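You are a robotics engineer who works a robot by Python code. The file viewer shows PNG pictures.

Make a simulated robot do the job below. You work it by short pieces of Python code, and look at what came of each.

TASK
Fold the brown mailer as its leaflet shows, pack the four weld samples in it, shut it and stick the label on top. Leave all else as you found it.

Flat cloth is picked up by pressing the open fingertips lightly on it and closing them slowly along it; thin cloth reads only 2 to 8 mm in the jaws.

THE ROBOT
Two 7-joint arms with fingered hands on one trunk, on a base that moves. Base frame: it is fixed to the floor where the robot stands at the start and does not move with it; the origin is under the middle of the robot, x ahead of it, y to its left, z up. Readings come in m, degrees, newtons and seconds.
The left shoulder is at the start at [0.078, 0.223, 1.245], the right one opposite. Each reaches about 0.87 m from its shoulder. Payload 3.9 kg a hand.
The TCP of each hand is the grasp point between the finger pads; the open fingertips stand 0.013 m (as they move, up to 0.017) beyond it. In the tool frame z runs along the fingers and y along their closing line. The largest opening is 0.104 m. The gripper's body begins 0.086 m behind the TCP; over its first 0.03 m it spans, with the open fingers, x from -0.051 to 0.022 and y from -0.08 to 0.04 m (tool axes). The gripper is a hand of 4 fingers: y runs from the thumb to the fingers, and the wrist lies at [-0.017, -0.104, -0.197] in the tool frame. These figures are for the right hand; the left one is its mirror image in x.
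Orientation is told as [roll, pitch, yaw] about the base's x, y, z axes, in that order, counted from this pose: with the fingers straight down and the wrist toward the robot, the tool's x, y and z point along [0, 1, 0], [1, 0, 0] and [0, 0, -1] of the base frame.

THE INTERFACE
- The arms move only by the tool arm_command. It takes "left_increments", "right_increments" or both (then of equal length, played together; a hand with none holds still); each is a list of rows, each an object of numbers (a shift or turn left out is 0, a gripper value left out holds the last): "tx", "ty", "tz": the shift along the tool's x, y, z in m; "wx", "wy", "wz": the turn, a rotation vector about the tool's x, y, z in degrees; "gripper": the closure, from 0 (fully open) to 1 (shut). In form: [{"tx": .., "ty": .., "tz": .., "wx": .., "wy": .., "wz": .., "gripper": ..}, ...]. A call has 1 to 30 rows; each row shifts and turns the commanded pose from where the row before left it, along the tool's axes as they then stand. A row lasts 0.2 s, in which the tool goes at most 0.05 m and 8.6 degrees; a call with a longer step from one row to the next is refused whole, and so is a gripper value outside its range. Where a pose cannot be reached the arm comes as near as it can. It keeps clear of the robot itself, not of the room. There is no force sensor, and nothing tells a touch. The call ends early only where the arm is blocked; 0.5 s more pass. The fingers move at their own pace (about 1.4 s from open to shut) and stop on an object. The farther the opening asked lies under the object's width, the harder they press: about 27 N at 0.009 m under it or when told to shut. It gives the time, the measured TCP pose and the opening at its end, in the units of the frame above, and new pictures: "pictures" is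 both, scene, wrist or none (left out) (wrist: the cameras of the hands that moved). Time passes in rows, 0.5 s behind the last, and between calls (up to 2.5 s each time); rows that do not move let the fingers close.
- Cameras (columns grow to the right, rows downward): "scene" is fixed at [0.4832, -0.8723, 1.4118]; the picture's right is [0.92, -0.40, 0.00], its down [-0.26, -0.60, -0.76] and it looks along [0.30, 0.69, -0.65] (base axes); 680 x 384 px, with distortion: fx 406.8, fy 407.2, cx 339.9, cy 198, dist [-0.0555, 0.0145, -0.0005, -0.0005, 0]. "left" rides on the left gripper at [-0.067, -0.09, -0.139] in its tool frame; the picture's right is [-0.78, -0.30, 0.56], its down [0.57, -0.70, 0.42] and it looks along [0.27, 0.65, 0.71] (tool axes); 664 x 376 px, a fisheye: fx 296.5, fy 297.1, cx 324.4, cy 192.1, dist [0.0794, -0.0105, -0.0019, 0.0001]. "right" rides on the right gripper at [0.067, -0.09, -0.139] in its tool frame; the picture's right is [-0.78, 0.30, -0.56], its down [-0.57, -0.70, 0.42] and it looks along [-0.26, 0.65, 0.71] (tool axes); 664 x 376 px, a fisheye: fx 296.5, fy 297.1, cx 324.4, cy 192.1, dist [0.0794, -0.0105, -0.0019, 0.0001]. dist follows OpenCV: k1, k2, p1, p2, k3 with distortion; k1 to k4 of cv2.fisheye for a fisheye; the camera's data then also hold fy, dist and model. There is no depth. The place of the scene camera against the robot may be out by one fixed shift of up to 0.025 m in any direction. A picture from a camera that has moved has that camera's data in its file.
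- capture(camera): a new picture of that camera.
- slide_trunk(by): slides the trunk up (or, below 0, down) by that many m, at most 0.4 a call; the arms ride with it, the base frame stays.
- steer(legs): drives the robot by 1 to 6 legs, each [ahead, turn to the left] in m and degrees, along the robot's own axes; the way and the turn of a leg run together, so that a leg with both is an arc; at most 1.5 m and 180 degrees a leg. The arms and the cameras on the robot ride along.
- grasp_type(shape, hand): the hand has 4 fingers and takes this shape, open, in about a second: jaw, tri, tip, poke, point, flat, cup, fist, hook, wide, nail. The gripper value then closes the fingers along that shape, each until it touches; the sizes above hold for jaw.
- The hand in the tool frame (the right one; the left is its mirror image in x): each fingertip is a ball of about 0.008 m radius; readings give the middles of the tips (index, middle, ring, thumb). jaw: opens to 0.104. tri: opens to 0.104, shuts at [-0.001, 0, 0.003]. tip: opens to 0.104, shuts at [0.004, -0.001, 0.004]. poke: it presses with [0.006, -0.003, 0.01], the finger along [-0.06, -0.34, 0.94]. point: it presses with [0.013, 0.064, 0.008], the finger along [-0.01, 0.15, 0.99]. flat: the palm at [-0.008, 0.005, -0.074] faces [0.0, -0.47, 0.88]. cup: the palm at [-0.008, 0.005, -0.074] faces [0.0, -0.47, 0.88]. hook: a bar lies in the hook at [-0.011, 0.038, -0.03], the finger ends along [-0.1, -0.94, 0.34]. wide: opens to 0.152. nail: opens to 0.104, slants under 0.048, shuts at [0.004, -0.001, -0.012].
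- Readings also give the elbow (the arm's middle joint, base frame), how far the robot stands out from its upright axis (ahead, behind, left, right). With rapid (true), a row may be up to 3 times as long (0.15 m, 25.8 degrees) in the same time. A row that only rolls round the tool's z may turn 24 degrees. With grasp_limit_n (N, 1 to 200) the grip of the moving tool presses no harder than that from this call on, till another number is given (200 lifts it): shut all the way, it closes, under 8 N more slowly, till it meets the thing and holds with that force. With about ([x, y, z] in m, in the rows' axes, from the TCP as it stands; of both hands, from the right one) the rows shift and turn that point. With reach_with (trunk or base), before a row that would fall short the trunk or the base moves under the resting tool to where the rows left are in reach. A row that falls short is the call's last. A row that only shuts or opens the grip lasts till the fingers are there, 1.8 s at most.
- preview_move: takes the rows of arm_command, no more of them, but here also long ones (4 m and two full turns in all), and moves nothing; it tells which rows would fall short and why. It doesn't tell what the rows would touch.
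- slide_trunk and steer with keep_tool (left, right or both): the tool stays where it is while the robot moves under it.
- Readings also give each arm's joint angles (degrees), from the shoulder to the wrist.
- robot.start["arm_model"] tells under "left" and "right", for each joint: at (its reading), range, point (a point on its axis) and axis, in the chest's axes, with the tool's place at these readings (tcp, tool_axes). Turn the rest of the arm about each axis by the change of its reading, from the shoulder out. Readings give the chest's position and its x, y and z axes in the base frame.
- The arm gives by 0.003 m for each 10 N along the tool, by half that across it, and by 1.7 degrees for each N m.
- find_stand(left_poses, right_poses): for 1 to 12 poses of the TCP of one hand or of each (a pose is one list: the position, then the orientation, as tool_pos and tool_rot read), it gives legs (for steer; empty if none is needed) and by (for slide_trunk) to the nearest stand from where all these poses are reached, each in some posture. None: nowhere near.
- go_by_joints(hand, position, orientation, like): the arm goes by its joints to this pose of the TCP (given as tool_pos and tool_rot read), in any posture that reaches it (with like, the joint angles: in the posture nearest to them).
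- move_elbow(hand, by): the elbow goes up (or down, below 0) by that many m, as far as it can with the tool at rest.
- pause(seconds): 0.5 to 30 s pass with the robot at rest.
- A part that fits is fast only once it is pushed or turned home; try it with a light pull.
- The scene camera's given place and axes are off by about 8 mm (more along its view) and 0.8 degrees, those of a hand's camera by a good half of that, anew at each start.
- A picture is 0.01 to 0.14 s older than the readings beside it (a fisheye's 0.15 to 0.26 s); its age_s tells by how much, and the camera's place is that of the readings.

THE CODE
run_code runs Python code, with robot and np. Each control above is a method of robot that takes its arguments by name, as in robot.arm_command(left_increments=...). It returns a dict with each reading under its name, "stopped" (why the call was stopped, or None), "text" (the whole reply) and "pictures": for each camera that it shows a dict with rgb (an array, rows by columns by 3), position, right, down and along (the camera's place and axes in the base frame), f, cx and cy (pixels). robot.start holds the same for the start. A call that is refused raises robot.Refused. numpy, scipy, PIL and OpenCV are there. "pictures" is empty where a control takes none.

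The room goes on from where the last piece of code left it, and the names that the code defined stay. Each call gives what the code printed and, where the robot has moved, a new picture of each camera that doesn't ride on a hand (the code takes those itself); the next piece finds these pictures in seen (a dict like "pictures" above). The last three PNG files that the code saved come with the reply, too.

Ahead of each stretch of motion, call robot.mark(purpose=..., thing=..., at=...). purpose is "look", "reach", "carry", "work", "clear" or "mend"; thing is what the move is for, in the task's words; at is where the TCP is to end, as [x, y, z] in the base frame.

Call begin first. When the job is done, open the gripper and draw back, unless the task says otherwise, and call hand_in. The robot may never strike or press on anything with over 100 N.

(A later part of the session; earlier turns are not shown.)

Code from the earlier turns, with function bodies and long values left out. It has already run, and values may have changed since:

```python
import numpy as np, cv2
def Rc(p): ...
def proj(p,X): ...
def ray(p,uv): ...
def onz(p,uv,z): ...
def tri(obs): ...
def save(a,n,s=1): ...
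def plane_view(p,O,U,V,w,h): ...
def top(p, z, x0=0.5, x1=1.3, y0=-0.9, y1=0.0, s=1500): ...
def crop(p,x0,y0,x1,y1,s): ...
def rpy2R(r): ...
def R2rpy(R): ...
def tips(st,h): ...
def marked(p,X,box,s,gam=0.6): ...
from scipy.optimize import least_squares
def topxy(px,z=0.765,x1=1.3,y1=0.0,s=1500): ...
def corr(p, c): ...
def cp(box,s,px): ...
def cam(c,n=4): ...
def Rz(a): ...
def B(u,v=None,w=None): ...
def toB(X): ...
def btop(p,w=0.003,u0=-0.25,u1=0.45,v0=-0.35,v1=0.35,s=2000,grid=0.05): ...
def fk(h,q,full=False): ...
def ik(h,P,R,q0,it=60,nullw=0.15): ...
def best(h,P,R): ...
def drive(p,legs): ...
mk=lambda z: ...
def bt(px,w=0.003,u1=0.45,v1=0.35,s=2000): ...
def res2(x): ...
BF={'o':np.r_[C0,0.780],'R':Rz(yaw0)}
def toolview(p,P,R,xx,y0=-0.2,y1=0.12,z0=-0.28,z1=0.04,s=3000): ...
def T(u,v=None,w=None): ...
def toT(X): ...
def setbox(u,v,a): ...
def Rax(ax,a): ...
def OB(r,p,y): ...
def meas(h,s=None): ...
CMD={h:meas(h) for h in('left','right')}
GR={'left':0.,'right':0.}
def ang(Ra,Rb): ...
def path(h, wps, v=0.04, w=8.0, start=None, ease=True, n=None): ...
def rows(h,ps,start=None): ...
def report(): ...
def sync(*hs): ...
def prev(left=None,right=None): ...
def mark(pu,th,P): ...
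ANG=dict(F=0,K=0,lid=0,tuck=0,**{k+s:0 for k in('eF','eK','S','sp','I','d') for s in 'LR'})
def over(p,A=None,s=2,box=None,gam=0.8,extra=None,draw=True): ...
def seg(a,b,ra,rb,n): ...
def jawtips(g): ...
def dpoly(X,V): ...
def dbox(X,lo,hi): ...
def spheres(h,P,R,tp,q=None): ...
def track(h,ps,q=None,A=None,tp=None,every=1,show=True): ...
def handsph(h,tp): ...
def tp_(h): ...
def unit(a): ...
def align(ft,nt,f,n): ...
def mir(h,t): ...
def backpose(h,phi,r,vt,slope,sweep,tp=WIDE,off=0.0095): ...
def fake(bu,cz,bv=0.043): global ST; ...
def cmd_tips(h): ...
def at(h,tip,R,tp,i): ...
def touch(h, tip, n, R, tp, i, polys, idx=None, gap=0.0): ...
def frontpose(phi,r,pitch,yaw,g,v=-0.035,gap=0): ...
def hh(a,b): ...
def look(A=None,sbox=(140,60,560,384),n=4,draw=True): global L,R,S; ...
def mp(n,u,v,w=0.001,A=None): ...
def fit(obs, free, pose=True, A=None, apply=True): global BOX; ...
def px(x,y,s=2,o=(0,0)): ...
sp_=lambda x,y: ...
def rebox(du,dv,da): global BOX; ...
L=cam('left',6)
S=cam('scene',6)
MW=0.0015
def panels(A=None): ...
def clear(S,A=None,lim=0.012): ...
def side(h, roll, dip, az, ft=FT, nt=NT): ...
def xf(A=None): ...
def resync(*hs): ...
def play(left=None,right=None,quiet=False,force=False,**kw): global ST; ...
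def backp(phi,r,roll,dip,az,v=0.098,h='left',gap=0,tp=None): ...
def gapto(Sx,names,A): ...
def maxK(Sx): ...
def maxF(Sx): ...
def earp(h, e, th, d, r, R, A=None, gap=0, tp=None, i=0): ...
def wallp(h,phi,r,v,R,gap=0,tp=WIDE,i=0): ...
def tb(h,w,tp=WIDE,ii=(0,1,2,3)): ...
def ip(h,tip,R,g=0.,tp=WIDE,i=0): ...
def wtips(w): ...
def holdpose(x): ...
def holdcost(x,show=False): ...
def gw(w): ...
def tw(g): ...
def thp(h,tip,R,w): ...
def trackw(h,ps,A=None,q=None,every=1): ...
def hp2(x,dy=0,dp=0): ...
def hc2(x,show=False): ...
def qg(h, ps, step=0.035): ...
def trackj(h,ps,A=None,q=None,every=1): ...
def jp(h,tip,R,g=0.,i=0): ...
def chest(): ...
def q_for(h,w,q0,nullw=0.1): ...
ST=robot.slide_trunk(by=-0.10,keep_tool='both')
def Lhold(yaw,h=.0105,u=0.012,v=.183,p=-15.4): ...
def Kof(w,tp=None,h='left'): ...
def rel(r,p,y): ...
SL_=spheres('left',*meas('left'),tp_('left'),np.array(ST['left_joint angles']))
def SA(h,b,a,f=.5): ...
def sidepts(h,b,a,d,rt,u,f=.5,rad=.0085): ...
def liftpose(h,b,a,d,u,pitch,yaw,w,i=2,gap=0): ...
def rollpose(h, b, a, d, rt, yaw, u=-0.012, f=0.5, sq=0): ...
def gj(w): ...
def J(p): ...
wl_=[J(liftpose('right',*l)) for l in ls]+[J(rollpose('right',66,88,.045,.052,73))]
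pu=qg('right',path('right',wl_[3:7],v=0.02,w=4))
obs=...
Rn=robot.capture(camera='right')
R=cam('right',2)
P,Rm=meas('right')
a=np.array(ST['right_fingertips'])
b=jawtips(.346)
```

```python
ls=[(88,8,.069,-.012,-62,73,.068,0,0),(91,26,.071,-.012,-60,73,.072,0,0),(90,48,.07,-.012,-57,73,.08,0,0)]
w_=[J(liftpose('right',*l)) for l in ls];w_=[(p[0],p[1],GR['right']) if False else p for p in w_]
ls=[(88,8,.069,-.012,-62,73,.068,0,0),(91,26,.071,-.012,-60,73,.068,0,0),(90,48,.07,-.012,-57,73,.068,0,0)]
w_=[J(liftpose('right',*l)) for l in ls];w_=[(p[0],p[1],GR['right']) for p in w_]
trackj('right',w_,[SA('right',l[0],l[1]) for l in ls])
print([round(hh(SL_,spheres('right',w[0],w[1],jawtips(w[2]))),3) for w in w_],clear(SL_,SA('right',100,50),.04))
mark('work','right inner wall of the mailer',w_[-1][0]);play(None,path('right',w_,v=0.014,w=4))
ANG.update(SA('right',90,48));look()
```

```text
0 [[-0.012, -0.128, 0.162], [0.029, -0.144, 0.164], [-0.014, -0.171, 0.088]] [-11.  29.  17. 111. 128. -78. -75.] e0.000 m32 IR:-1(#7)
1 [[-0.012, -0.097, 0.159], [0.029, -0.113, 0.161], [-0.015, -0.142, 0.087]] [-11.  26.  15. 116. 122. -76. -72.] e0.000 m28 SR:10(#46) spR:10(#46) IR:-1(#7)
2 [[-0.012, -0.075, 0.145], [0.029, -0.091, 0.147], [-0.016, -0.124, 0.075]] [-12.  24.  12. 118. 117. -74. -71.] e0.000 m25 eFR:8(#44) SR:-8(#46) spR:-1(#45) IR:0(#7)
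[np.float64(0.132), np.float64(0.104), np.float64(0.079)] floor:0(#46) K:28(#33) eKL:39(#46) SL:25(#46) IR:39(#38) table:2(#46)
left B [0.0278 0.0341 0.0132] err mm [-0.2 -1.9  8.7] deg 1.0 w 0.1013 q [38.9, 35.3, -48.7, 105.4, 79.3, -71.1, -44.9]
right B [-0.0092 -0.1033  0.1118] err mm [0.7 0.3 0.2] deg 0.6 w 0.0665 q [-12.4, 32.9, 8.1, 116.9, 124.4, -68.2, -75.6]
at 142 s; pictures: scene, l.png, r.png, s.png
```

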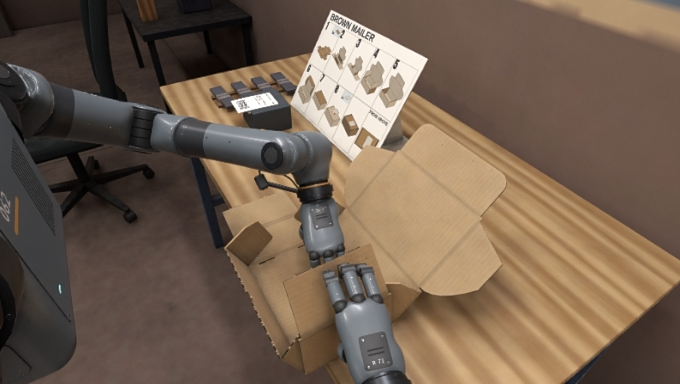

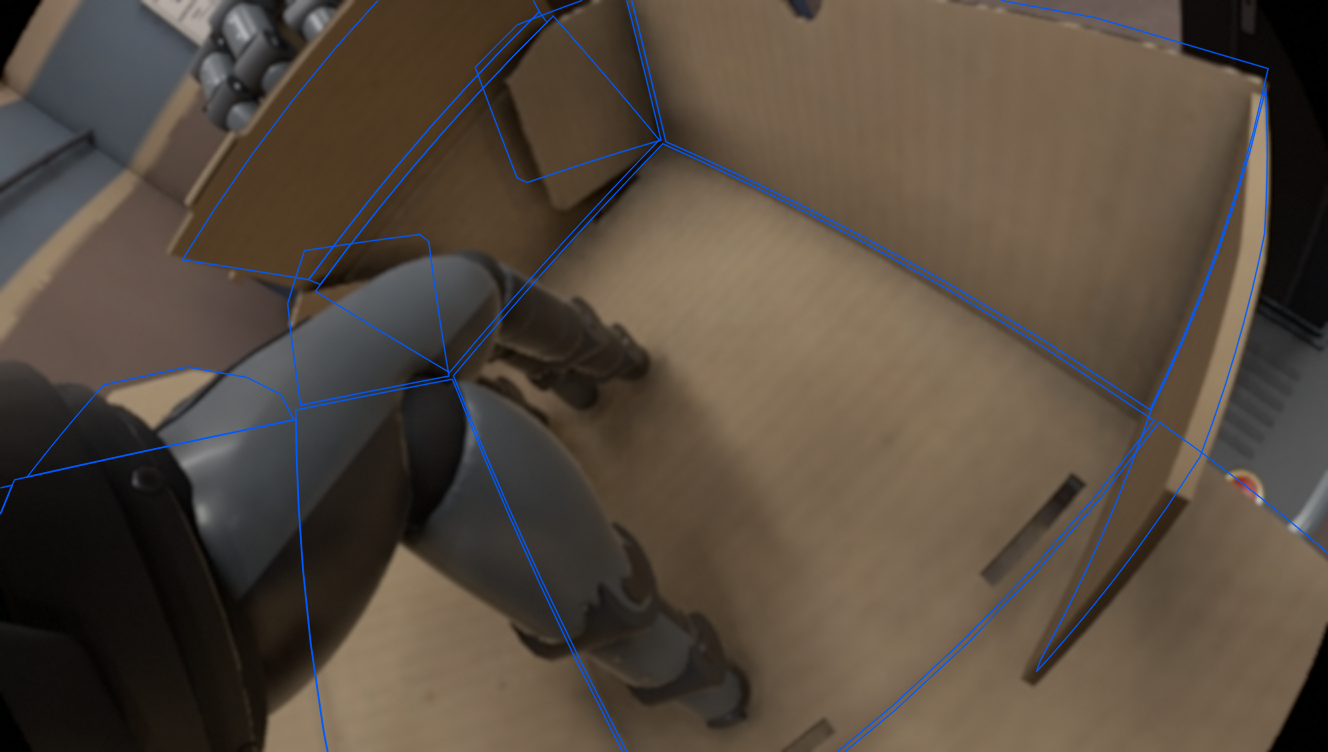

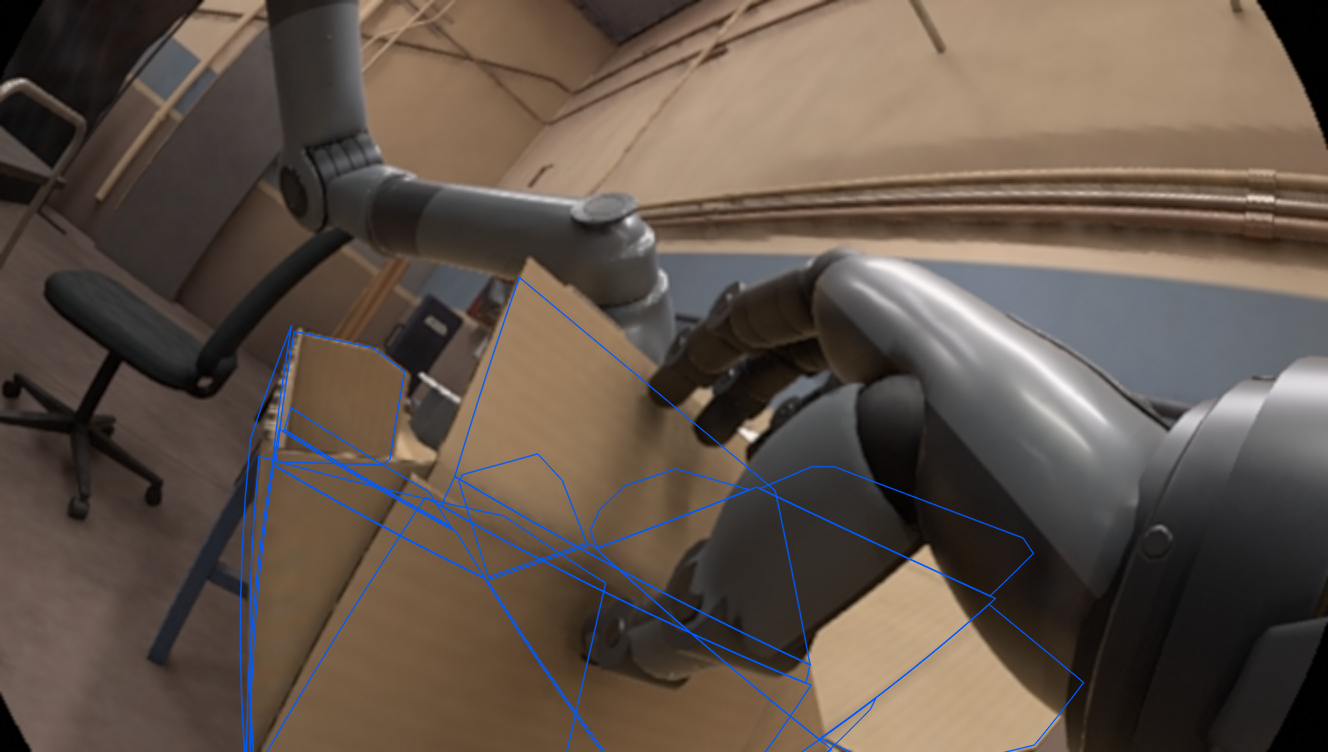

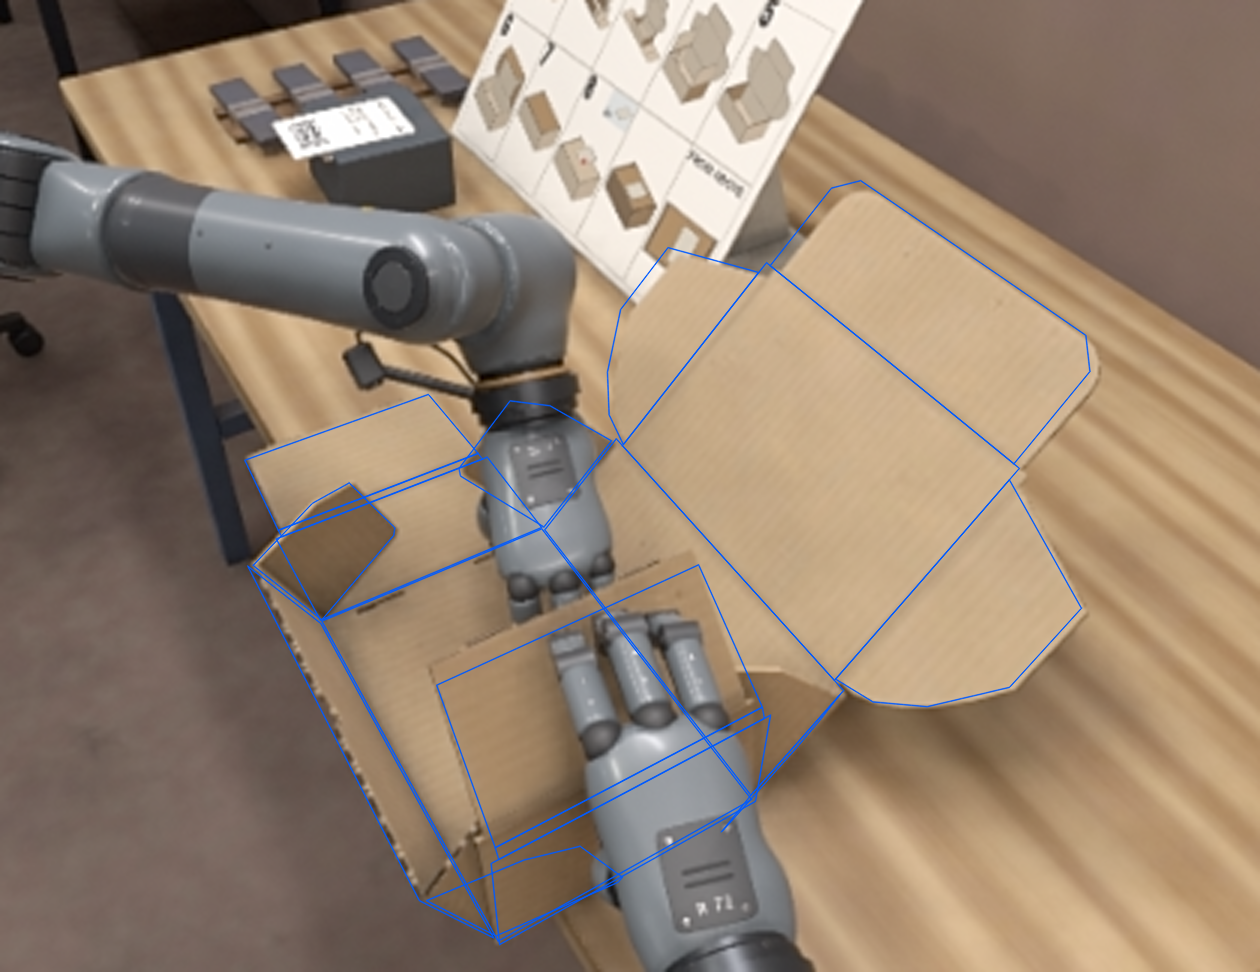

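```python
obs=[(R,px(527,257),'IR',-.074,-.293,0),(S,sp_(429,667),'IR',-.074,-.293,0),(S,sp_(692,552),'IR',.074,-.293,0),(R,px(411,476),'SR',-.081,-.206,0),(S,sp_(478,832),'SR',-.081,-.206,0),(L,px(170,251),'IR',.074,-.293,.002),(S,sp_(751,701),'SR',.081,-.206,0),(L,px(556,209),'eFR',-.083,-.193),(R,px(437,447),'eFR',-.144,-.194)]
ANG.update(SR=98,spR=16,IR=16,eFR=100)
fit(obs,['SR','IR','eFR'],pose=False)
print(ST['right_fingertips'],[np.round(toB(t),3) for t in tips(ST,'right')],clear(spheres('right',*meas('right'),tp_('right'))))
save(over(R,None,4,(110,90,400,376)),'r.png')
rs_=[(92,52,.064,.062),(82,72,.06,.058),(70,90,.056,.054)]
w_=[J(rollpose('right',b,a,d,rt,73)) for b,a,d,rt in rs_]
trackj('right',w_,[SA('right',l[0],l[1]) for l in rs_]);print([(np.round(R2rpy(BF['R'].T@w[1])),round(w[2],2)) for w in w_])
```

```text
box [-0.1493 -0.0179 -1.3231] {'SR': 100.1, 'IR': 13.8, 'eFR': 130.4} res [ 0.3  0.3  0.3 -0.2  0.4 -1.5  0.7  1.6  0.   3.3 -4.4  2.9  1.4 -1.1 21.8  1.6 12.  14.5]
[[0.01, 0.0441, 0.0022], [-0.0109, 0.0413, 0.0042], [-0.0332, 0.0423, -0.0005], [0.0001, -0.0434, 0.0028]] [array([-0.011, -0.076,  0.148]), array([ 0.009, -0.082,  0.144]), array([ 0.029, -0.092,  0.148]), array([-0.015, -0.123,  0.074])] SR:2(#46) spR:8(#46) IR:4(#7)
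0 [[-0.012, -0.072, 0.136], [0.029, -0.088, 0.139], [-0.019, -0.131, 0.065]] [-13.  33.   8. 119. 118. -68. -71.] e0.000 m24 SR:0(#46) spR:12(#45) IR:0(#7)
1 [[-0.012, -0.083, 0.125], [0.029, -0.099, 0.127], [-0.019, -0.141, 0.059]] [-12.  32.  10. 119. 116. -71. -71.] e0.000 m25 SR:0(#46) IR:0(#7)
2 [[-0.012, -0.1, 0.113], [0.028, -0.116, 0.116], [-0.017, -0.151, 0.05]] [-12.  29.  12. 114. 118. -75. -74.] e0.000 m29 SR:0(#46) spR:12(#44) IR:0(#7)
[(array([ -0., -52.,  73.]), 0.27), (array([  0., -50.,  73.]), 0.32), (array([  0., -53.,  73.]), 0.38)]
at 142 s; pictures: r.png
```

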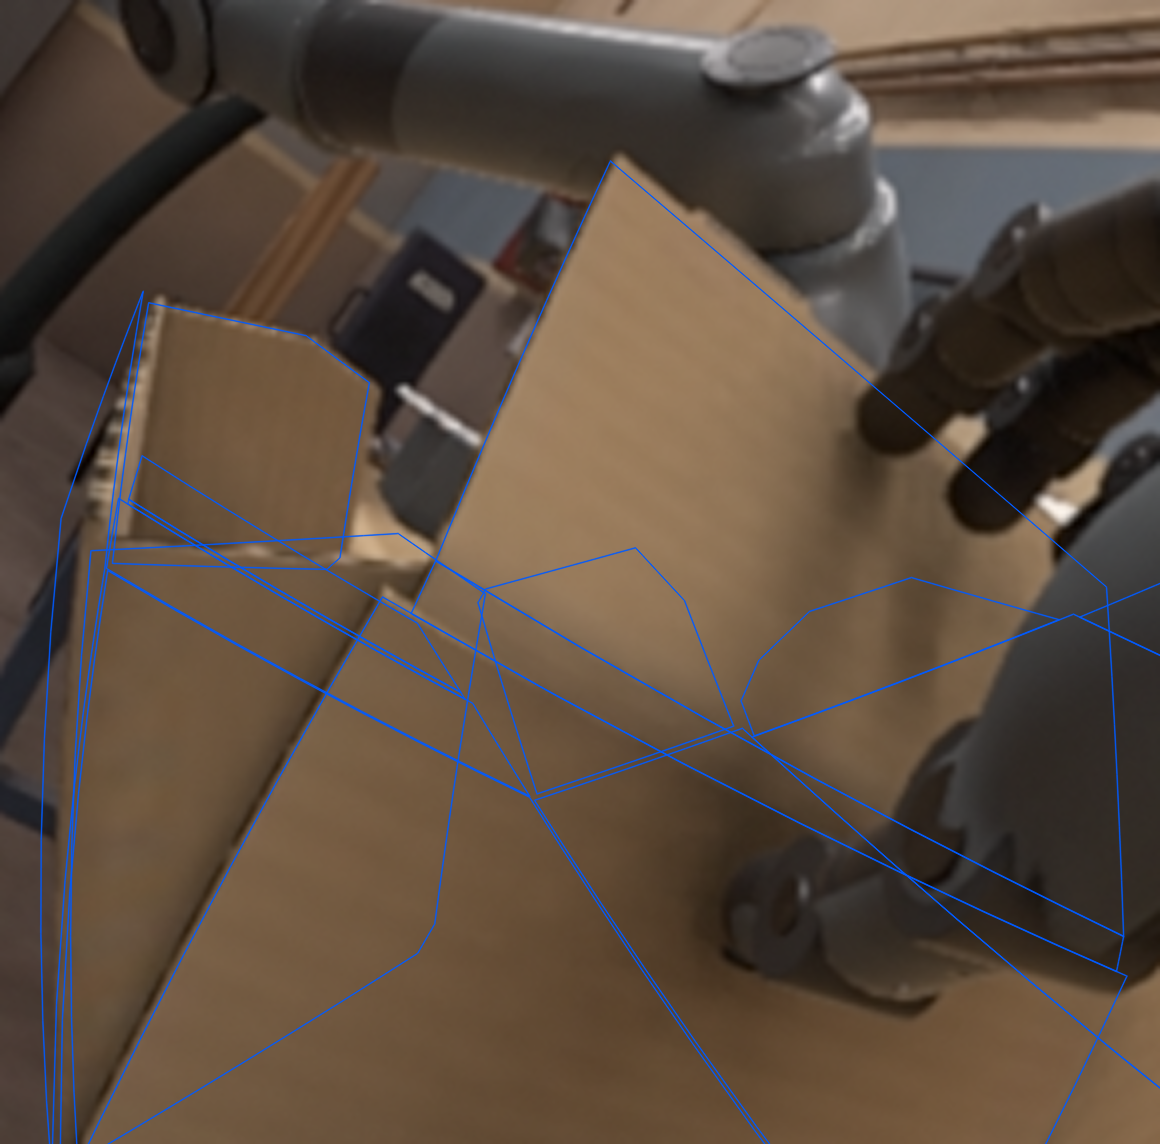

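```python
ANG['eFR']=108
from scipy.optimize import brentq
def rollw(h,b,a,d,w,yaw,**k):
    rt=brentq(lambda r:rollpose(h,b,a,d,r,yaw,**k)[2]-w,0.01,0.082);return rollpose(h,b,a,d,rt,yaw,**k),rt
w0=.104*(1-GR['right'])
rs_=[(93,50,.066),(82,72,.065),(69,90,.064)]
o=[rollw('right',b,a,d,w0,73) for b,a,d in rs_];print([round(x[1],3) for x in o])
w_=[(x[0][0],x[0][1],GR['right']) for x in o]
trackj('right',w_,[{**SA('right',l[0],l[1]),'eFR':90,'eKR':85} for l in rs_])
for l in rs_:
    Pn=panels({**SA('right',l[0],l[1]),'eFR':85,'eKR':80});print({e:round(1000*dpoly(Pn[e],Pn['IR']).min()) for e in('eFR','eKR')},clear(SL_,SA('right',l[0],l[1]),.03))
mark('work','right inner wall of the mailer',w_[-1][0]);play(None,path('right',w_,v=0.011,w=3))
ANG.update(SA('right',69,90),eFR=76);look()
```

```text
[0.075, 0.072, 0.062]
0 [[-0.012, -0.07, 0.138], [0.029, -0.085, 0.141], [-0.02, -0.13, 0.078]] [-12.  37.   7. 123. 115. -65. -66.] e0.000 m20 eFR:7(#46) SR:0(#46) spR:3(#46) IR:0(#7)
1 [[-0.012, -0.078, 0.127], [0.029, -0.094, 0.13], [-0.021, -0.143, 0.073]] [-12.  39.   7. 124. 111. -66. -63.] e0.000 m19 SR:0(#46) spR:5(#45) IR:0(#7)
2 [[-0.012, -0.095, 0.117], [0.029, -0.11, 0.119], [-0.02, -0.155, 0.057]] [-12.  34.  10. 119. 114. -71. -69.] e0.000 m25 SR:0(#46) spR:6(#44) IR:0(#7)
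{'eFR': 8, 'eKR': 18} floor:0(#46) K:28(#33) SL:25(#46) table:2(#46)
{'eFR': 1, 'eKR': 8} floor:0(#46) K:28(#33) SL:25(#46) table:2(#46)
{'eFR': 3, 'eKR': 7} floor:0(#46) K:28(#33) SL:25(#46) table:2(#46)
left B [0.0277 0.0341 0.0132] err mm [-0.3 -1.9  8.7] deg 1.0 w 0.1014 q [38.9, 35.2, -48.7, 105.3, 79.3, -71.1, -44.9]
right B [-0.0112 -0.1279  0.0886] err mm [ 0.3  0.4 -0.4] deg 0.6 w 0.0659 q [-12.6, 39.8, 7.7, 117.7, 119.6, -67.4, -72.0]
at 144 s; pictures: scene, l.png, r.png, s.png
```

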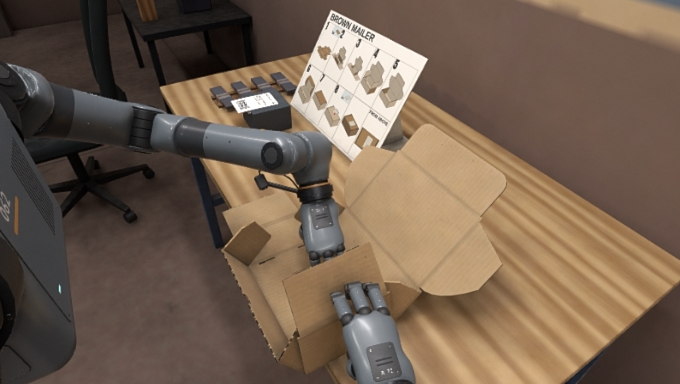

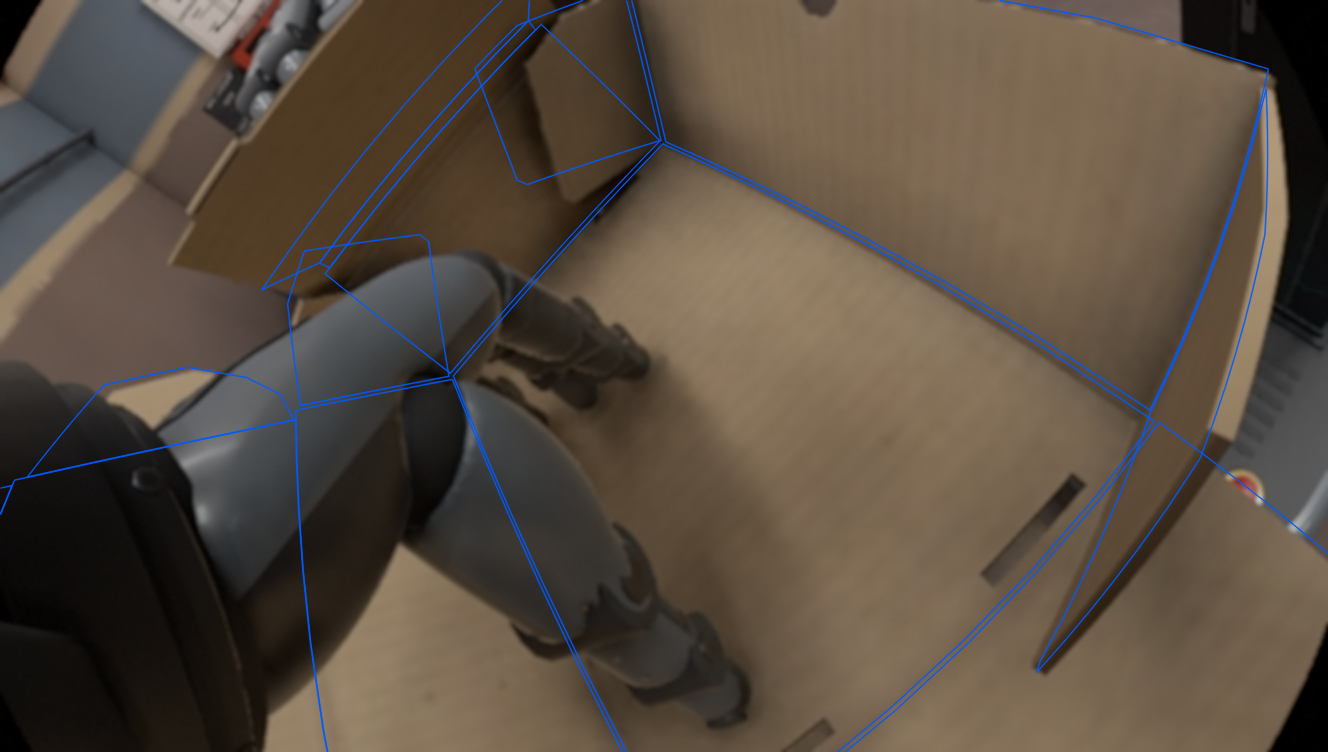

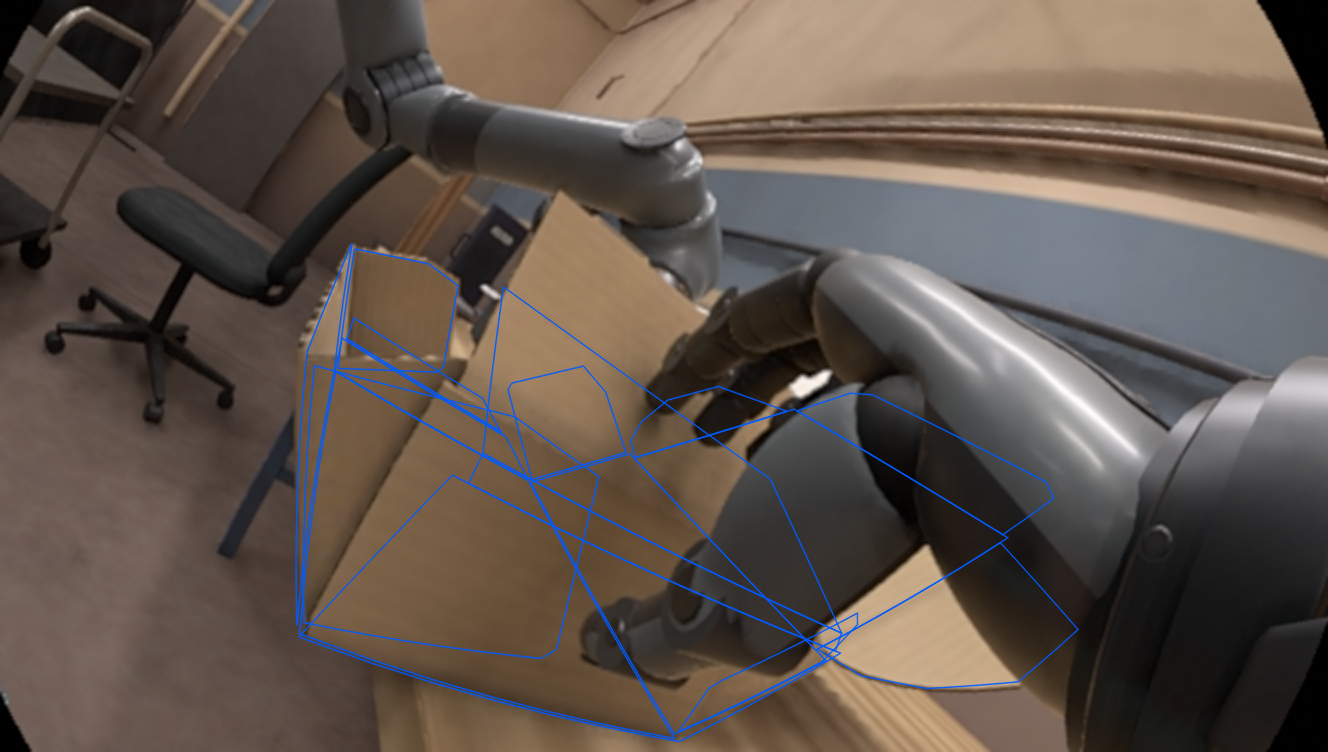

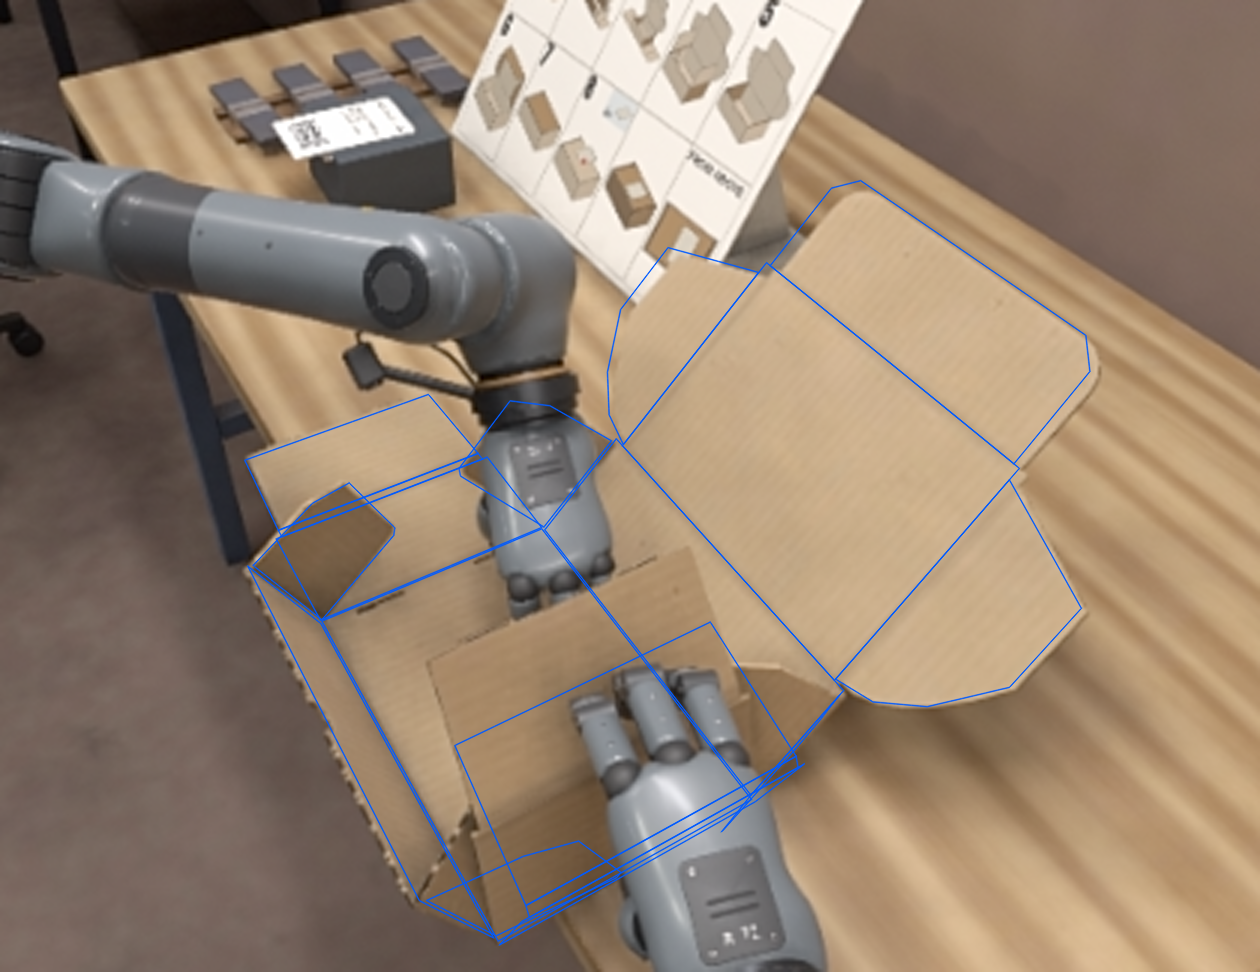

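```python
obs=[(R,px(559,191),'IR',-.074,-.293,0),(S,sp_(428,663),'IR',-.074,-.293,0),(S,sp_(690,547),'IR',.074,-.293,0),(R,px(447,382),'SR',-.081,-.206,0),(S,sp_(477,829),'SR',-.081,-.206,0),(S,sp_(749,698),'SR',.081,-.206,0),(L,px(1275,78),'F',-.162,.119),(S,sp_(247,569),'F',-.162,.119),(S,sp_(415,895),'F',-.162,-.119),(L,px(1228,441),'eFL',-.144,.194,0),(L,px(1040,672),'eFL',-.083,.193),(S,sp_(345,483),'eFL',-.144,.194),(S,sp_(1023,472),'lid',.316,-.112),(S,sp_(775,270),'lid',.316,.112),(S,sp_(843,686),'lid',.162,-.112),(S,sp_(462,470),'eKL',.083,.193)]
ANG.update(SR=101,spR=16,IR=15)
fit(obs,['SR','IR','F','eFL','K','lid','eKL'],pose=False)
def eartop(e,d,A,rad=.0085):
    # centre of a finger lying across the ear's top edge, d from the hinge
    X=xf(A)[e];s=1 if e[-1]=='L' else -1;f=1 if e[1]=='K' else -1
    r=np.interp(d,[0,.051,.075],[.0785,.0755,.0635]);sl=np.interp(d,[.046,.056],[.06,.5]);n=unit(np.array([1,sl]))
    return X[0]@[f*(.0805+r+rad*n[0]),s*(.119+d+rad*n[1]),MW]+X[1]
def shaft(h,tp,i,back):
    S=handsph(h,tp);j=[7,20,33,46][i];a,b=S[j,:3],S[j-2,:3];return a+unit(b-a)*back
def eargrip(A,dF,dK,dip=20,back=.014,dh=0):
    a,b=eartop('eFL',dF,A),eartop('eKL',dK,A)
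    def fn(x):
        tp=wtips(x[2]);return rpy2R([dip-90,x[0],x[1]])@(shaft('left',tp,2,back)-shaft('left',tp,3,back))-(b-a)
    s=least_squares(fn,[-15,0,.1],x_scale=[10,10,.01],bounds=([-60,-60,0],[40,60,.152]));x=s.x;tp=wtips(x[2]);Rx=OB(dip-90,x[0],x[1])
    P=B((a+b)/2+[0,0,dh])-Rx@(shaft('left',tp,2,back)+shaft('left',tp,3,back))/2
    print('  rp',np.round(x,3),'res',np.round(s.fun*1000,1),np.round(a,3),np.round(b,3))
    return P,Rx,gw(x[2])
Ag=[{'K':46,'F':62,'eKL':62,'eFL':72},{'K':58,'F':69,'eKL':70,'eFL':78},{'K':70,'F':77,'eKL':82,'eFL':86},{'K':81,'F':84,'eKL':92,'eFL':94},{'K':90,'F':90,'eKL':99,'eFL':99}]
dg=[(.056,.058),(.055,.056),(.053,.054),(.051,.052),(.05,.05)]
wg=[eargrip(A,*d) for A,d in zip(Ag,dg)]
q=trackw('left',wg,[{**A,**SA('right',58,15)} for A in Ag],np.array([-15.,30,-10,110,100,-25,-15]))
```

```text
box [-0.1493 -0.0179 -1.3231] {'SR': 102.0, 'IR': 10.9, 'F': 63.5, 'eFL': 74.6, 'K': 40.0, 'lid': 5.1, 'eKL': 67.1} res [-1.  -1.2  0.   0.1  0.3 -0.8 -2.9  0.9 -0.5  3.   1.  -1.2 -5.1 -6.3 -0.4 -0.1  0.1  1.9  1.3  0.8 -2.  -2.   0.1 -0.   0.7  0.4 -0.5 -0.4 -1.  -1.2  1.
 -0.4]
  rp [-10.84   -1.836   0.152] res [-8.4 -0.5  0.2] [-0.069  0.139  0.101] [0.097 0.149 0.098]
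  rp [-14.641  -2.18    0.122] res [-0. -0. -0.] [-0.056  0.133  0.099] [0.076 0.141 0.101]
  rp [-19.609  -4.943   0.079] res [-0.  0. -0.] [-0.045  0.124  0.096] [0.055 0.128 0.099]
  rp [-24.22   -7.795   0.046] res [ 0.  0. -0.] [-0.036  0.117  0.092] [0.04  0.119 0.094]
  rp [-29.777 -11.849   0.022] res [ 0.  0. -0.] [-0.029  0.112  0.087] [0.029 0.112 0.087]
0 [[0.088, 0.117, 0.141], [0.099, 0.137, 0.094], [-0.072, 0.128, 0.096]] [-13.  44. -21. 132.  71. -22.  33.] e0.000 m11 eFL:-2(#45) eKL:-2(#32)
1 [[0.068, 0.109, 0.141], [0.081, 0.128, 0.097], [-0.061, 0.12, 0.095]] [-13.  47. -21. 133.  78. -18.  25.] e0.000 m10 eFL:-2(#45) eKL:-1(#32)
2 [[0.04, 0.098, 0.133], [0.055, 0.115, 0.095], [-0.046, 0.111, 0.092]] [-12.  48. -20. 132.  98. -17.   4.] e0.000 m12 eFL:-2(#45) eKL:-1(#32)
3 [[0.017, 0.091, 0.122], [0.035, 0.107, 0.088], [-0.035, 0.103, 0.089]] [-14.  40. -16. 128. 105. -27. -11.] e0.000 m15 eFL:-1(#45) eKL:-1(#32)
4 [[0.002, 0.088, 0.111], [0.023, 0.102, 0.08], [-0.027, 0.099, 0.086]] [-14.  32. -12. 123. 110. -38. -23.] e0.000 m20 eFL:-1(#45) eKL:-1(#32)
at 144 s; pictures: none, as the robot has not moved
```

```python
ANG.update(K=45,lid=0.5,eKL=64)
A0={'K':46,'F':63.5,'eKL':63,'eFL':74}
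g0=eargrip(A0,.063,.060)
print(R2rpy(BF['R'].T@g0[1]),toB(g0[0]))
Rm=meas('left')[1]
wl=[(B([.027,.036,.035]),CMD['left'][1],GR['left'],.02),(B([.022,.05,.10]),OB(-8,-2,-88),GR['left']),(B([.016,.085,.145]),OB(-32,-6,-52),.16),(B([.012,.118,.142]),OB(-58,-10,-16),0.),(g0[0]+[0,0,.012],g0[1],0.,.02)]
pl=qg('left',path('left',wl,v=0.04,w=8))
Aw={**A0,**SA('right',56,15),'eFR':76,'eKR':66}
q=trackw('left',pl,Aw,every=2)
ls=[(92,24,.05,-.012,-54,73,w0,0,0),(75,17,.06,-.012,-60,73,w0,0,0),(56,15,.065,-.012,-60,72,w0,0,.001)]
w_=[J(liftpose('right',*l)) for l in ls];w_=[(p[0],p[1],GR['right']) for p in w_]
trackj('right',w_,[SA('right',l[0],l[1]) for l in ls])
pr=path('right',w_,v=0.024,w=5);print(len(pr),len(pl))
t=prev(pl,[pr[-1]]*len(pl)) if False else prev(pl)
```

```text
rp [-11.49   -1.555   0.146] res [-0. -0.  0.] [-0.058  0.139  0.1  ] [0.095 0.149 0.099]
[-70.     -11.4904  -1.5554] [0.0156 0.1139 0.1083]
0 [[0.002, -0.019, 0.01], [0.047, -0.031, 0.014], [0.042, 0.094, 0.011]] [ 41.  36. -50. 105.  81. -71. -44.] e0.000 m39 floor:0(#7) table:2(#7)
2 [[0.005, -0.018, 0.06], [0.052, -0.025, 0.061], [0.033, 0.099, 0.059]] [ 44.  40. -48. 110.  84. -71. -34.] e0.000 m34 
4 [[0.015, -0.007, 0.109], [0.061, -0.003, 0.105], [0.015, 0.113, 0.104]] [ 44.  46. -44. 115.  89. -70. -18.] e0.000 m28 
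6 [[0.027, 0.003, 0.138], [0.071, 0.017, 0.126], [-0.002, 0.126, 0.124]] [ 40.  51. -39. 119.  92. -66.  -6.] e0.000 m25 
8 [[0.042, 0.017, 0.156], [0.081, 0.039, 0.137], [-0.018, 0.137, 0.138]] [ 35.  55. -35. 122.  93. -61.   6.] e0.000 m22 
10 [[0.057, 0.038, 0.165], [0.09, 0.064, 0.138], [-0.034, 0.146, 0.138]] [ 25.  58. -29. 126.  92. -53.  14.] e0.000 m18 
12 [[0.071, 0.068, 0.172], [0.097, 0.095, 0.138], [-0.049, 0.154, 0.136]] [ 12.  59. -22. 130.  90. -44.  21.] e0.000 m13 
14 [[0.083, 0.096, 0.174], [0.101, 0.123, 0.134], [-0.062, 0.152, 0.134]] [  0.  57. -19. 134.  83. -34.  31.] e0.000 m10 
16 [[0.091, 0.117, 0.162], [0.104, 0.138, 0.116], [-0.068, 0.136, 0.116]] [ -9.  49. -21. 134.  71. -22.  37.] e0.000 m9 
17 [[0.092, 0.12, 0.155], [0.104, 0.14, 0.108], [-0.068, 0.13, 0.109]] [-11.  47. -22. 133.  68. -19.  38.] e0.000 m10 eFL:9(#46)
0 [[-0.012, -0.106, 0.141], [0.029, -0.122, 0.143], [-0.017, -0.158, 0.074]] [-12.  33.  13. 116. 122. -73. -73.] e0.000 m28 IR:-1(#7)
1 [[-0.012, -0.153, 0.149], [0.029, -0.169, 0.151], [-0.015, -0.198, 0.078]] [-10.  29.  20. 108. 127. -83. -75.] e0.000 m32 IR:-1(#7)
2 [[-0.012, -0.204, 0.135], [0.028, -0.22, 0.137], [-0.016, -0.249, 0.063]] [ -8.  29.  25. 100. 128. -90. -77.] e0.000 m25 IR:0(#7)
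7 18
18 rows: every row is in reach
left fingertips at the last pose, as now bent (base frame): [[0.676, -0.346, 0.922], [0.683, -0.336, 0.902], [0.685, -0.325, 0.881], [0.564, -0.352, 0.889]]
at 144 s; pictures: scene
```

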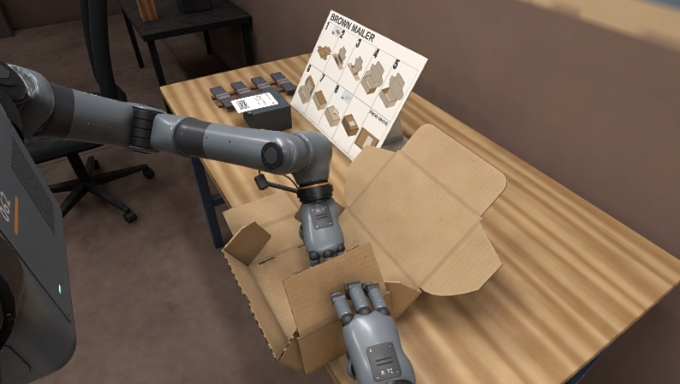

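```python
g0=eargrip(A0,.063,.060,back=.017);g0=(g0[0],g0[1],0.)
wl[-1]=(g0[0]+[0,0,.012],g0[1],0.,.02)
pl=qg('left',path('left',wl,v=0.04,w=8))
hold=(CMD['left'][0],CMD['left'][1],GR['left'])
mark('reach','left ears of the mailer, to hold the end walls upright',pl[-1][0])
play([hold]*5+pl,pr)
ANG.update(Aw);look()
```

```text
rp [-11.36   -1.675   0.15 ] res [-0. -0.  0.] [-0.058  0.139  0.1  ] [0.095 0.149 0.099]
left B [0.0143 0.1104 0.1186] err mm [-1.2  0.5 -0.5] deg 0.5 w 0.1519 q [-14.4, 35.1, -17.0, 133.5, 68.8, -30.1, 29.9]
right B [-0.0089 -0.2303  0.0976] err mm [ 0.9 -0.2 -3.4] deg 0.7 w 0.067 q [-9.8, 36.3, 20.0, 97.7, 134.6, -85.9, -81.5]
at 149 s; pictures: scene, l.png, r.png, s.png
```

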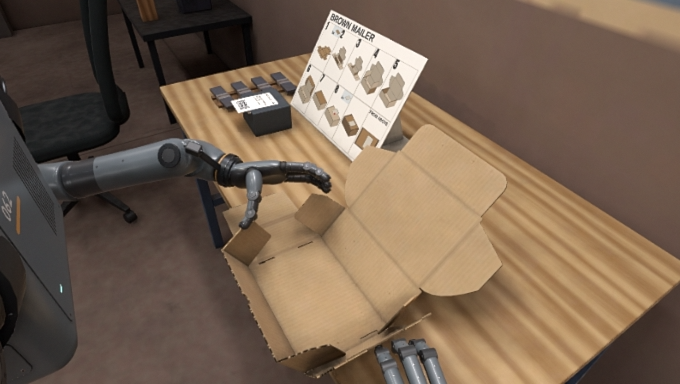

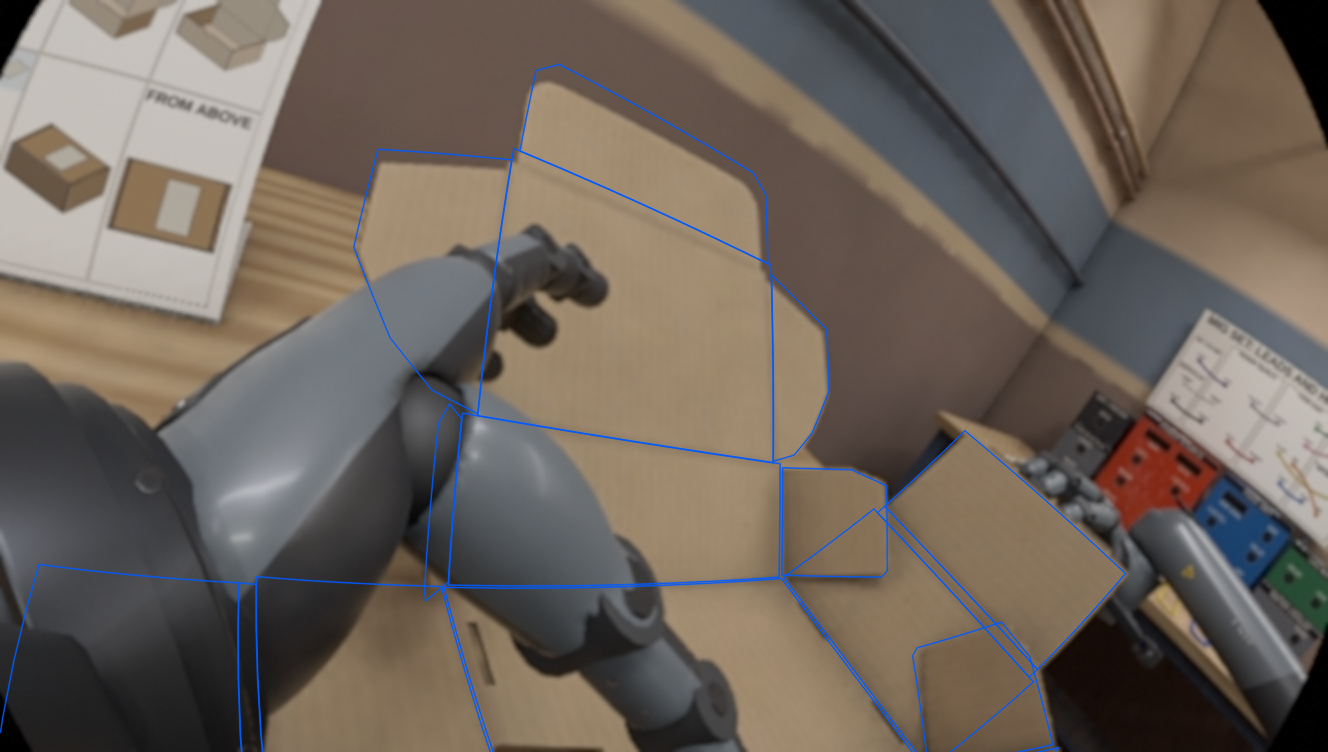

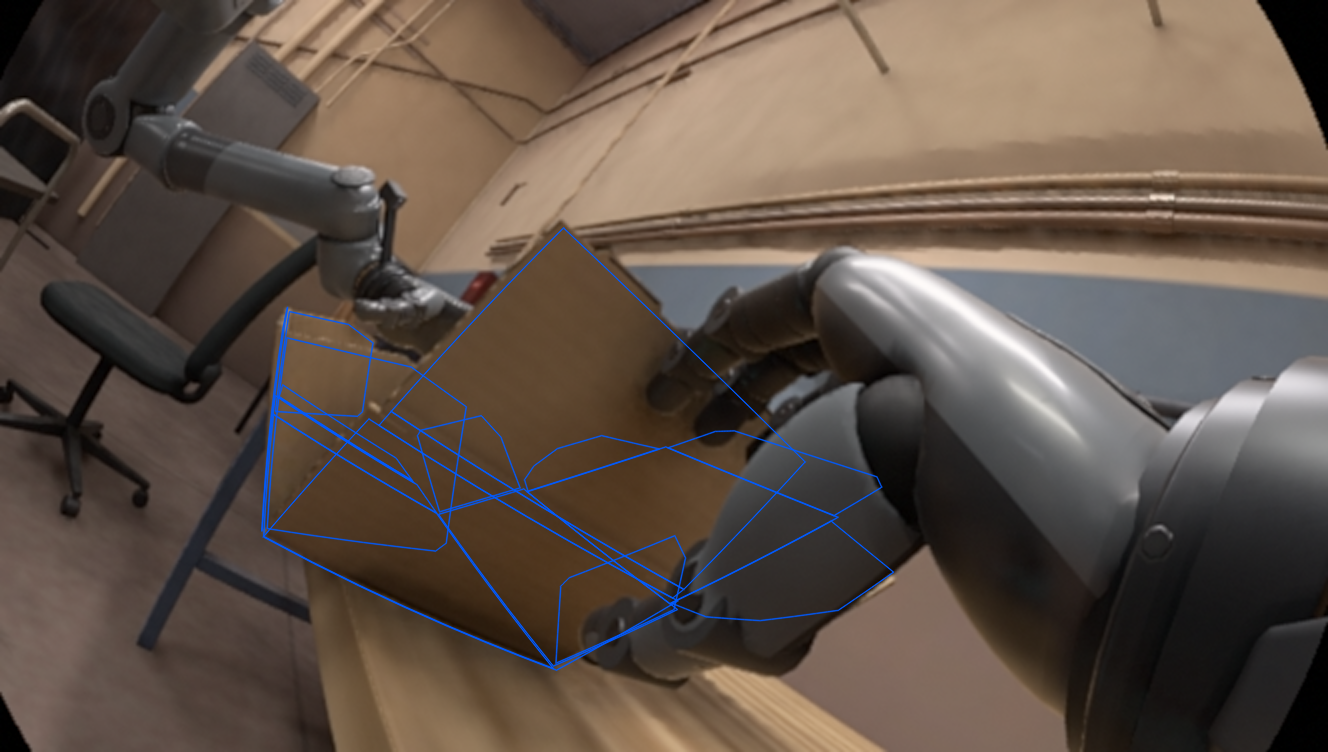

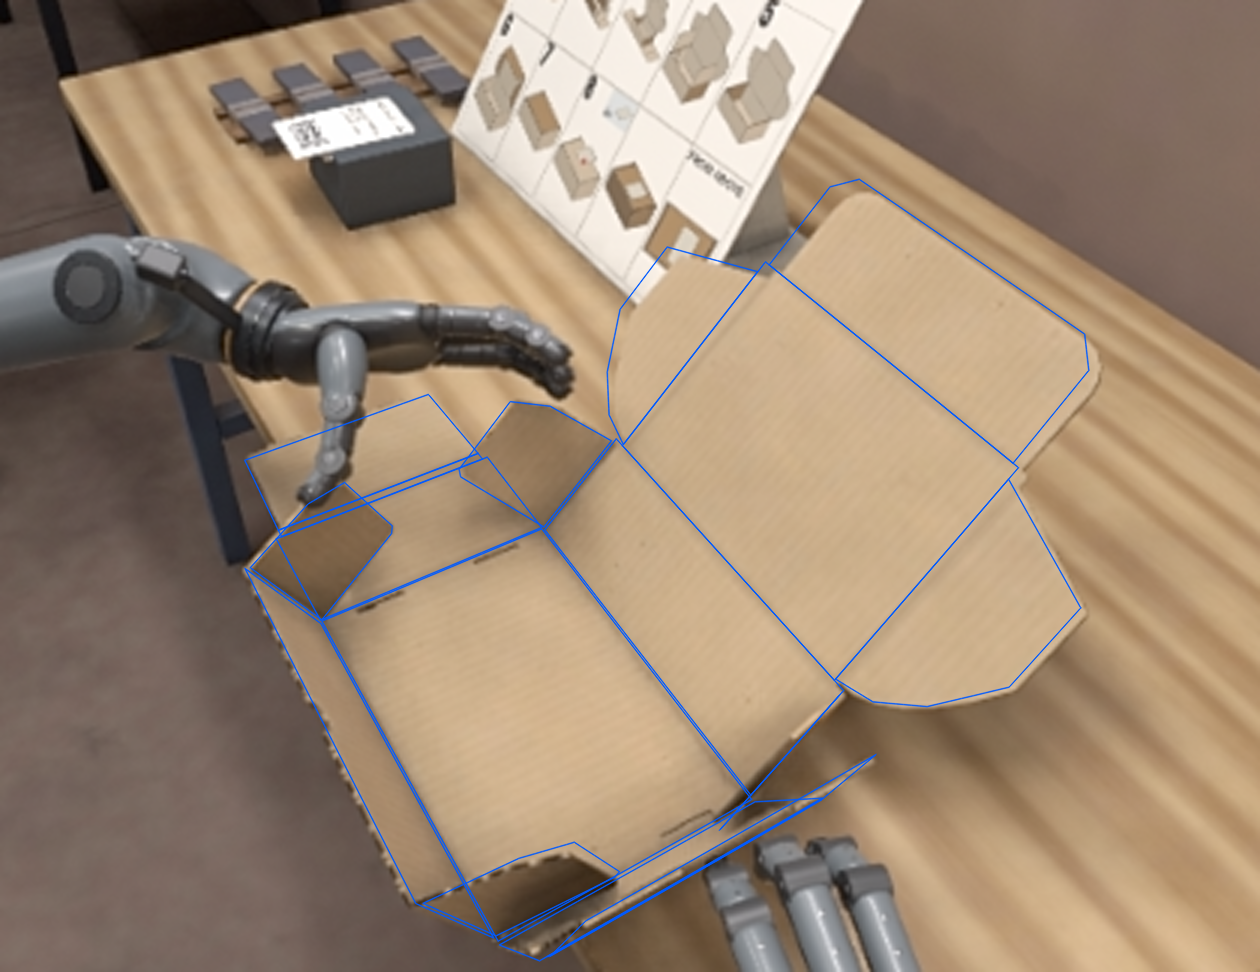

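```python
ANG.update(K=46,lid=-2,F=62.5)
Ag=[{'K':46,'F':62.5,'eKL':63,'eFL':74},{'K':58,'F':69,'eKL':70,'eFL':79},{'K':70,'F':77,'eKL':82,'eFL':86},{'K':81,'F':84,'eKL':92,'eFL':94},{'K':90,'F':90,'eKL':99,'eFL':99}]
dg=[(.063,.060),(.061,.058),(.058,.056),(.055,.054),(.053,.052)]
wg=[eargrip(A,*d,back=.017,dh=dh) for A,d,dh in zip(Ag,dg,(-.002,-.003,-.0035,-.004,-.005))]
wg[0]=(wg[0][0],wg[0][1],0.)
pa=path('left',[wg[0]],v=0.005);pb=path('left',[wg[1]],n=5,start=pa[-1],ease=False)
print([round(p[2],3) for p in pb])
mark('work','end walls of the mailer, pulled upright by the left ears',wg[-1][0])
play(pa+pb,grasp_limit_n=5)
print(ST['left_fingertips'],wtips(.152*(1-wg[1][2])))
look(Ag[1])
```

```text
rp [-11.106  -1.711   0.152] res [-0.1 -0.   0. ] [-0.06   0.139  0.101] [0.095 0.149 0.099]
  rp [-15.889  -1.952   0.113] res [-0. -0. -0.] [-0.049  0.133  0.099] [0.074 0.142 0.101]
  rp [-21.969  -5.25    0.066] res [ 0.  0. -0.] [-0.038  0.125  0.094] [0.053 0.129 0.099]
  rp [-27.821  -8.193   0.033] res [ 0.  0. -0.] [-0.031  0.116  0.09 ] [0.037 0.119 0.093]
  rp [-34.27  -12.959   0.01 ] res [ 0.  0. -0.] [-0.025  0.112  0.085] [0.026 0.112 0.086]
[0.051, 0.102, 0.153, 0.204, 0.255]
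left B [0.0074 0.1159 0.1088] err mm [-0.7  0.8  1.1] deg 0.4 w 0.1249 q [-16.4, 37.3, -16.6, 132.6, 78.4, -25.7, 17.8]
right B [-0.0094 -0.23    0.098 ] err mm [ 0.4  0.1 -3. ] deg 0.7 w 0.067 q [-9.9, 36.3, 20.1, 97.8, 134.6, -85.9, -81.4]
[[-0.0135, 0.0646, -0.0009], [0.0109, 0.0674, 0.0002], [0.0347, 0.0645, -0.0015], [-0.0004, -0.0703, -0.0025]] [[ 0.0126  0.0642  0.0024]
 [-0.011   0.0648  0.0025]
 [-0.0354  0.0645 -0.0014]
 [ 0.     -0.0647 -0.0004]]
at 152 s; pictures: scene, l.png, r.png, s.png
```

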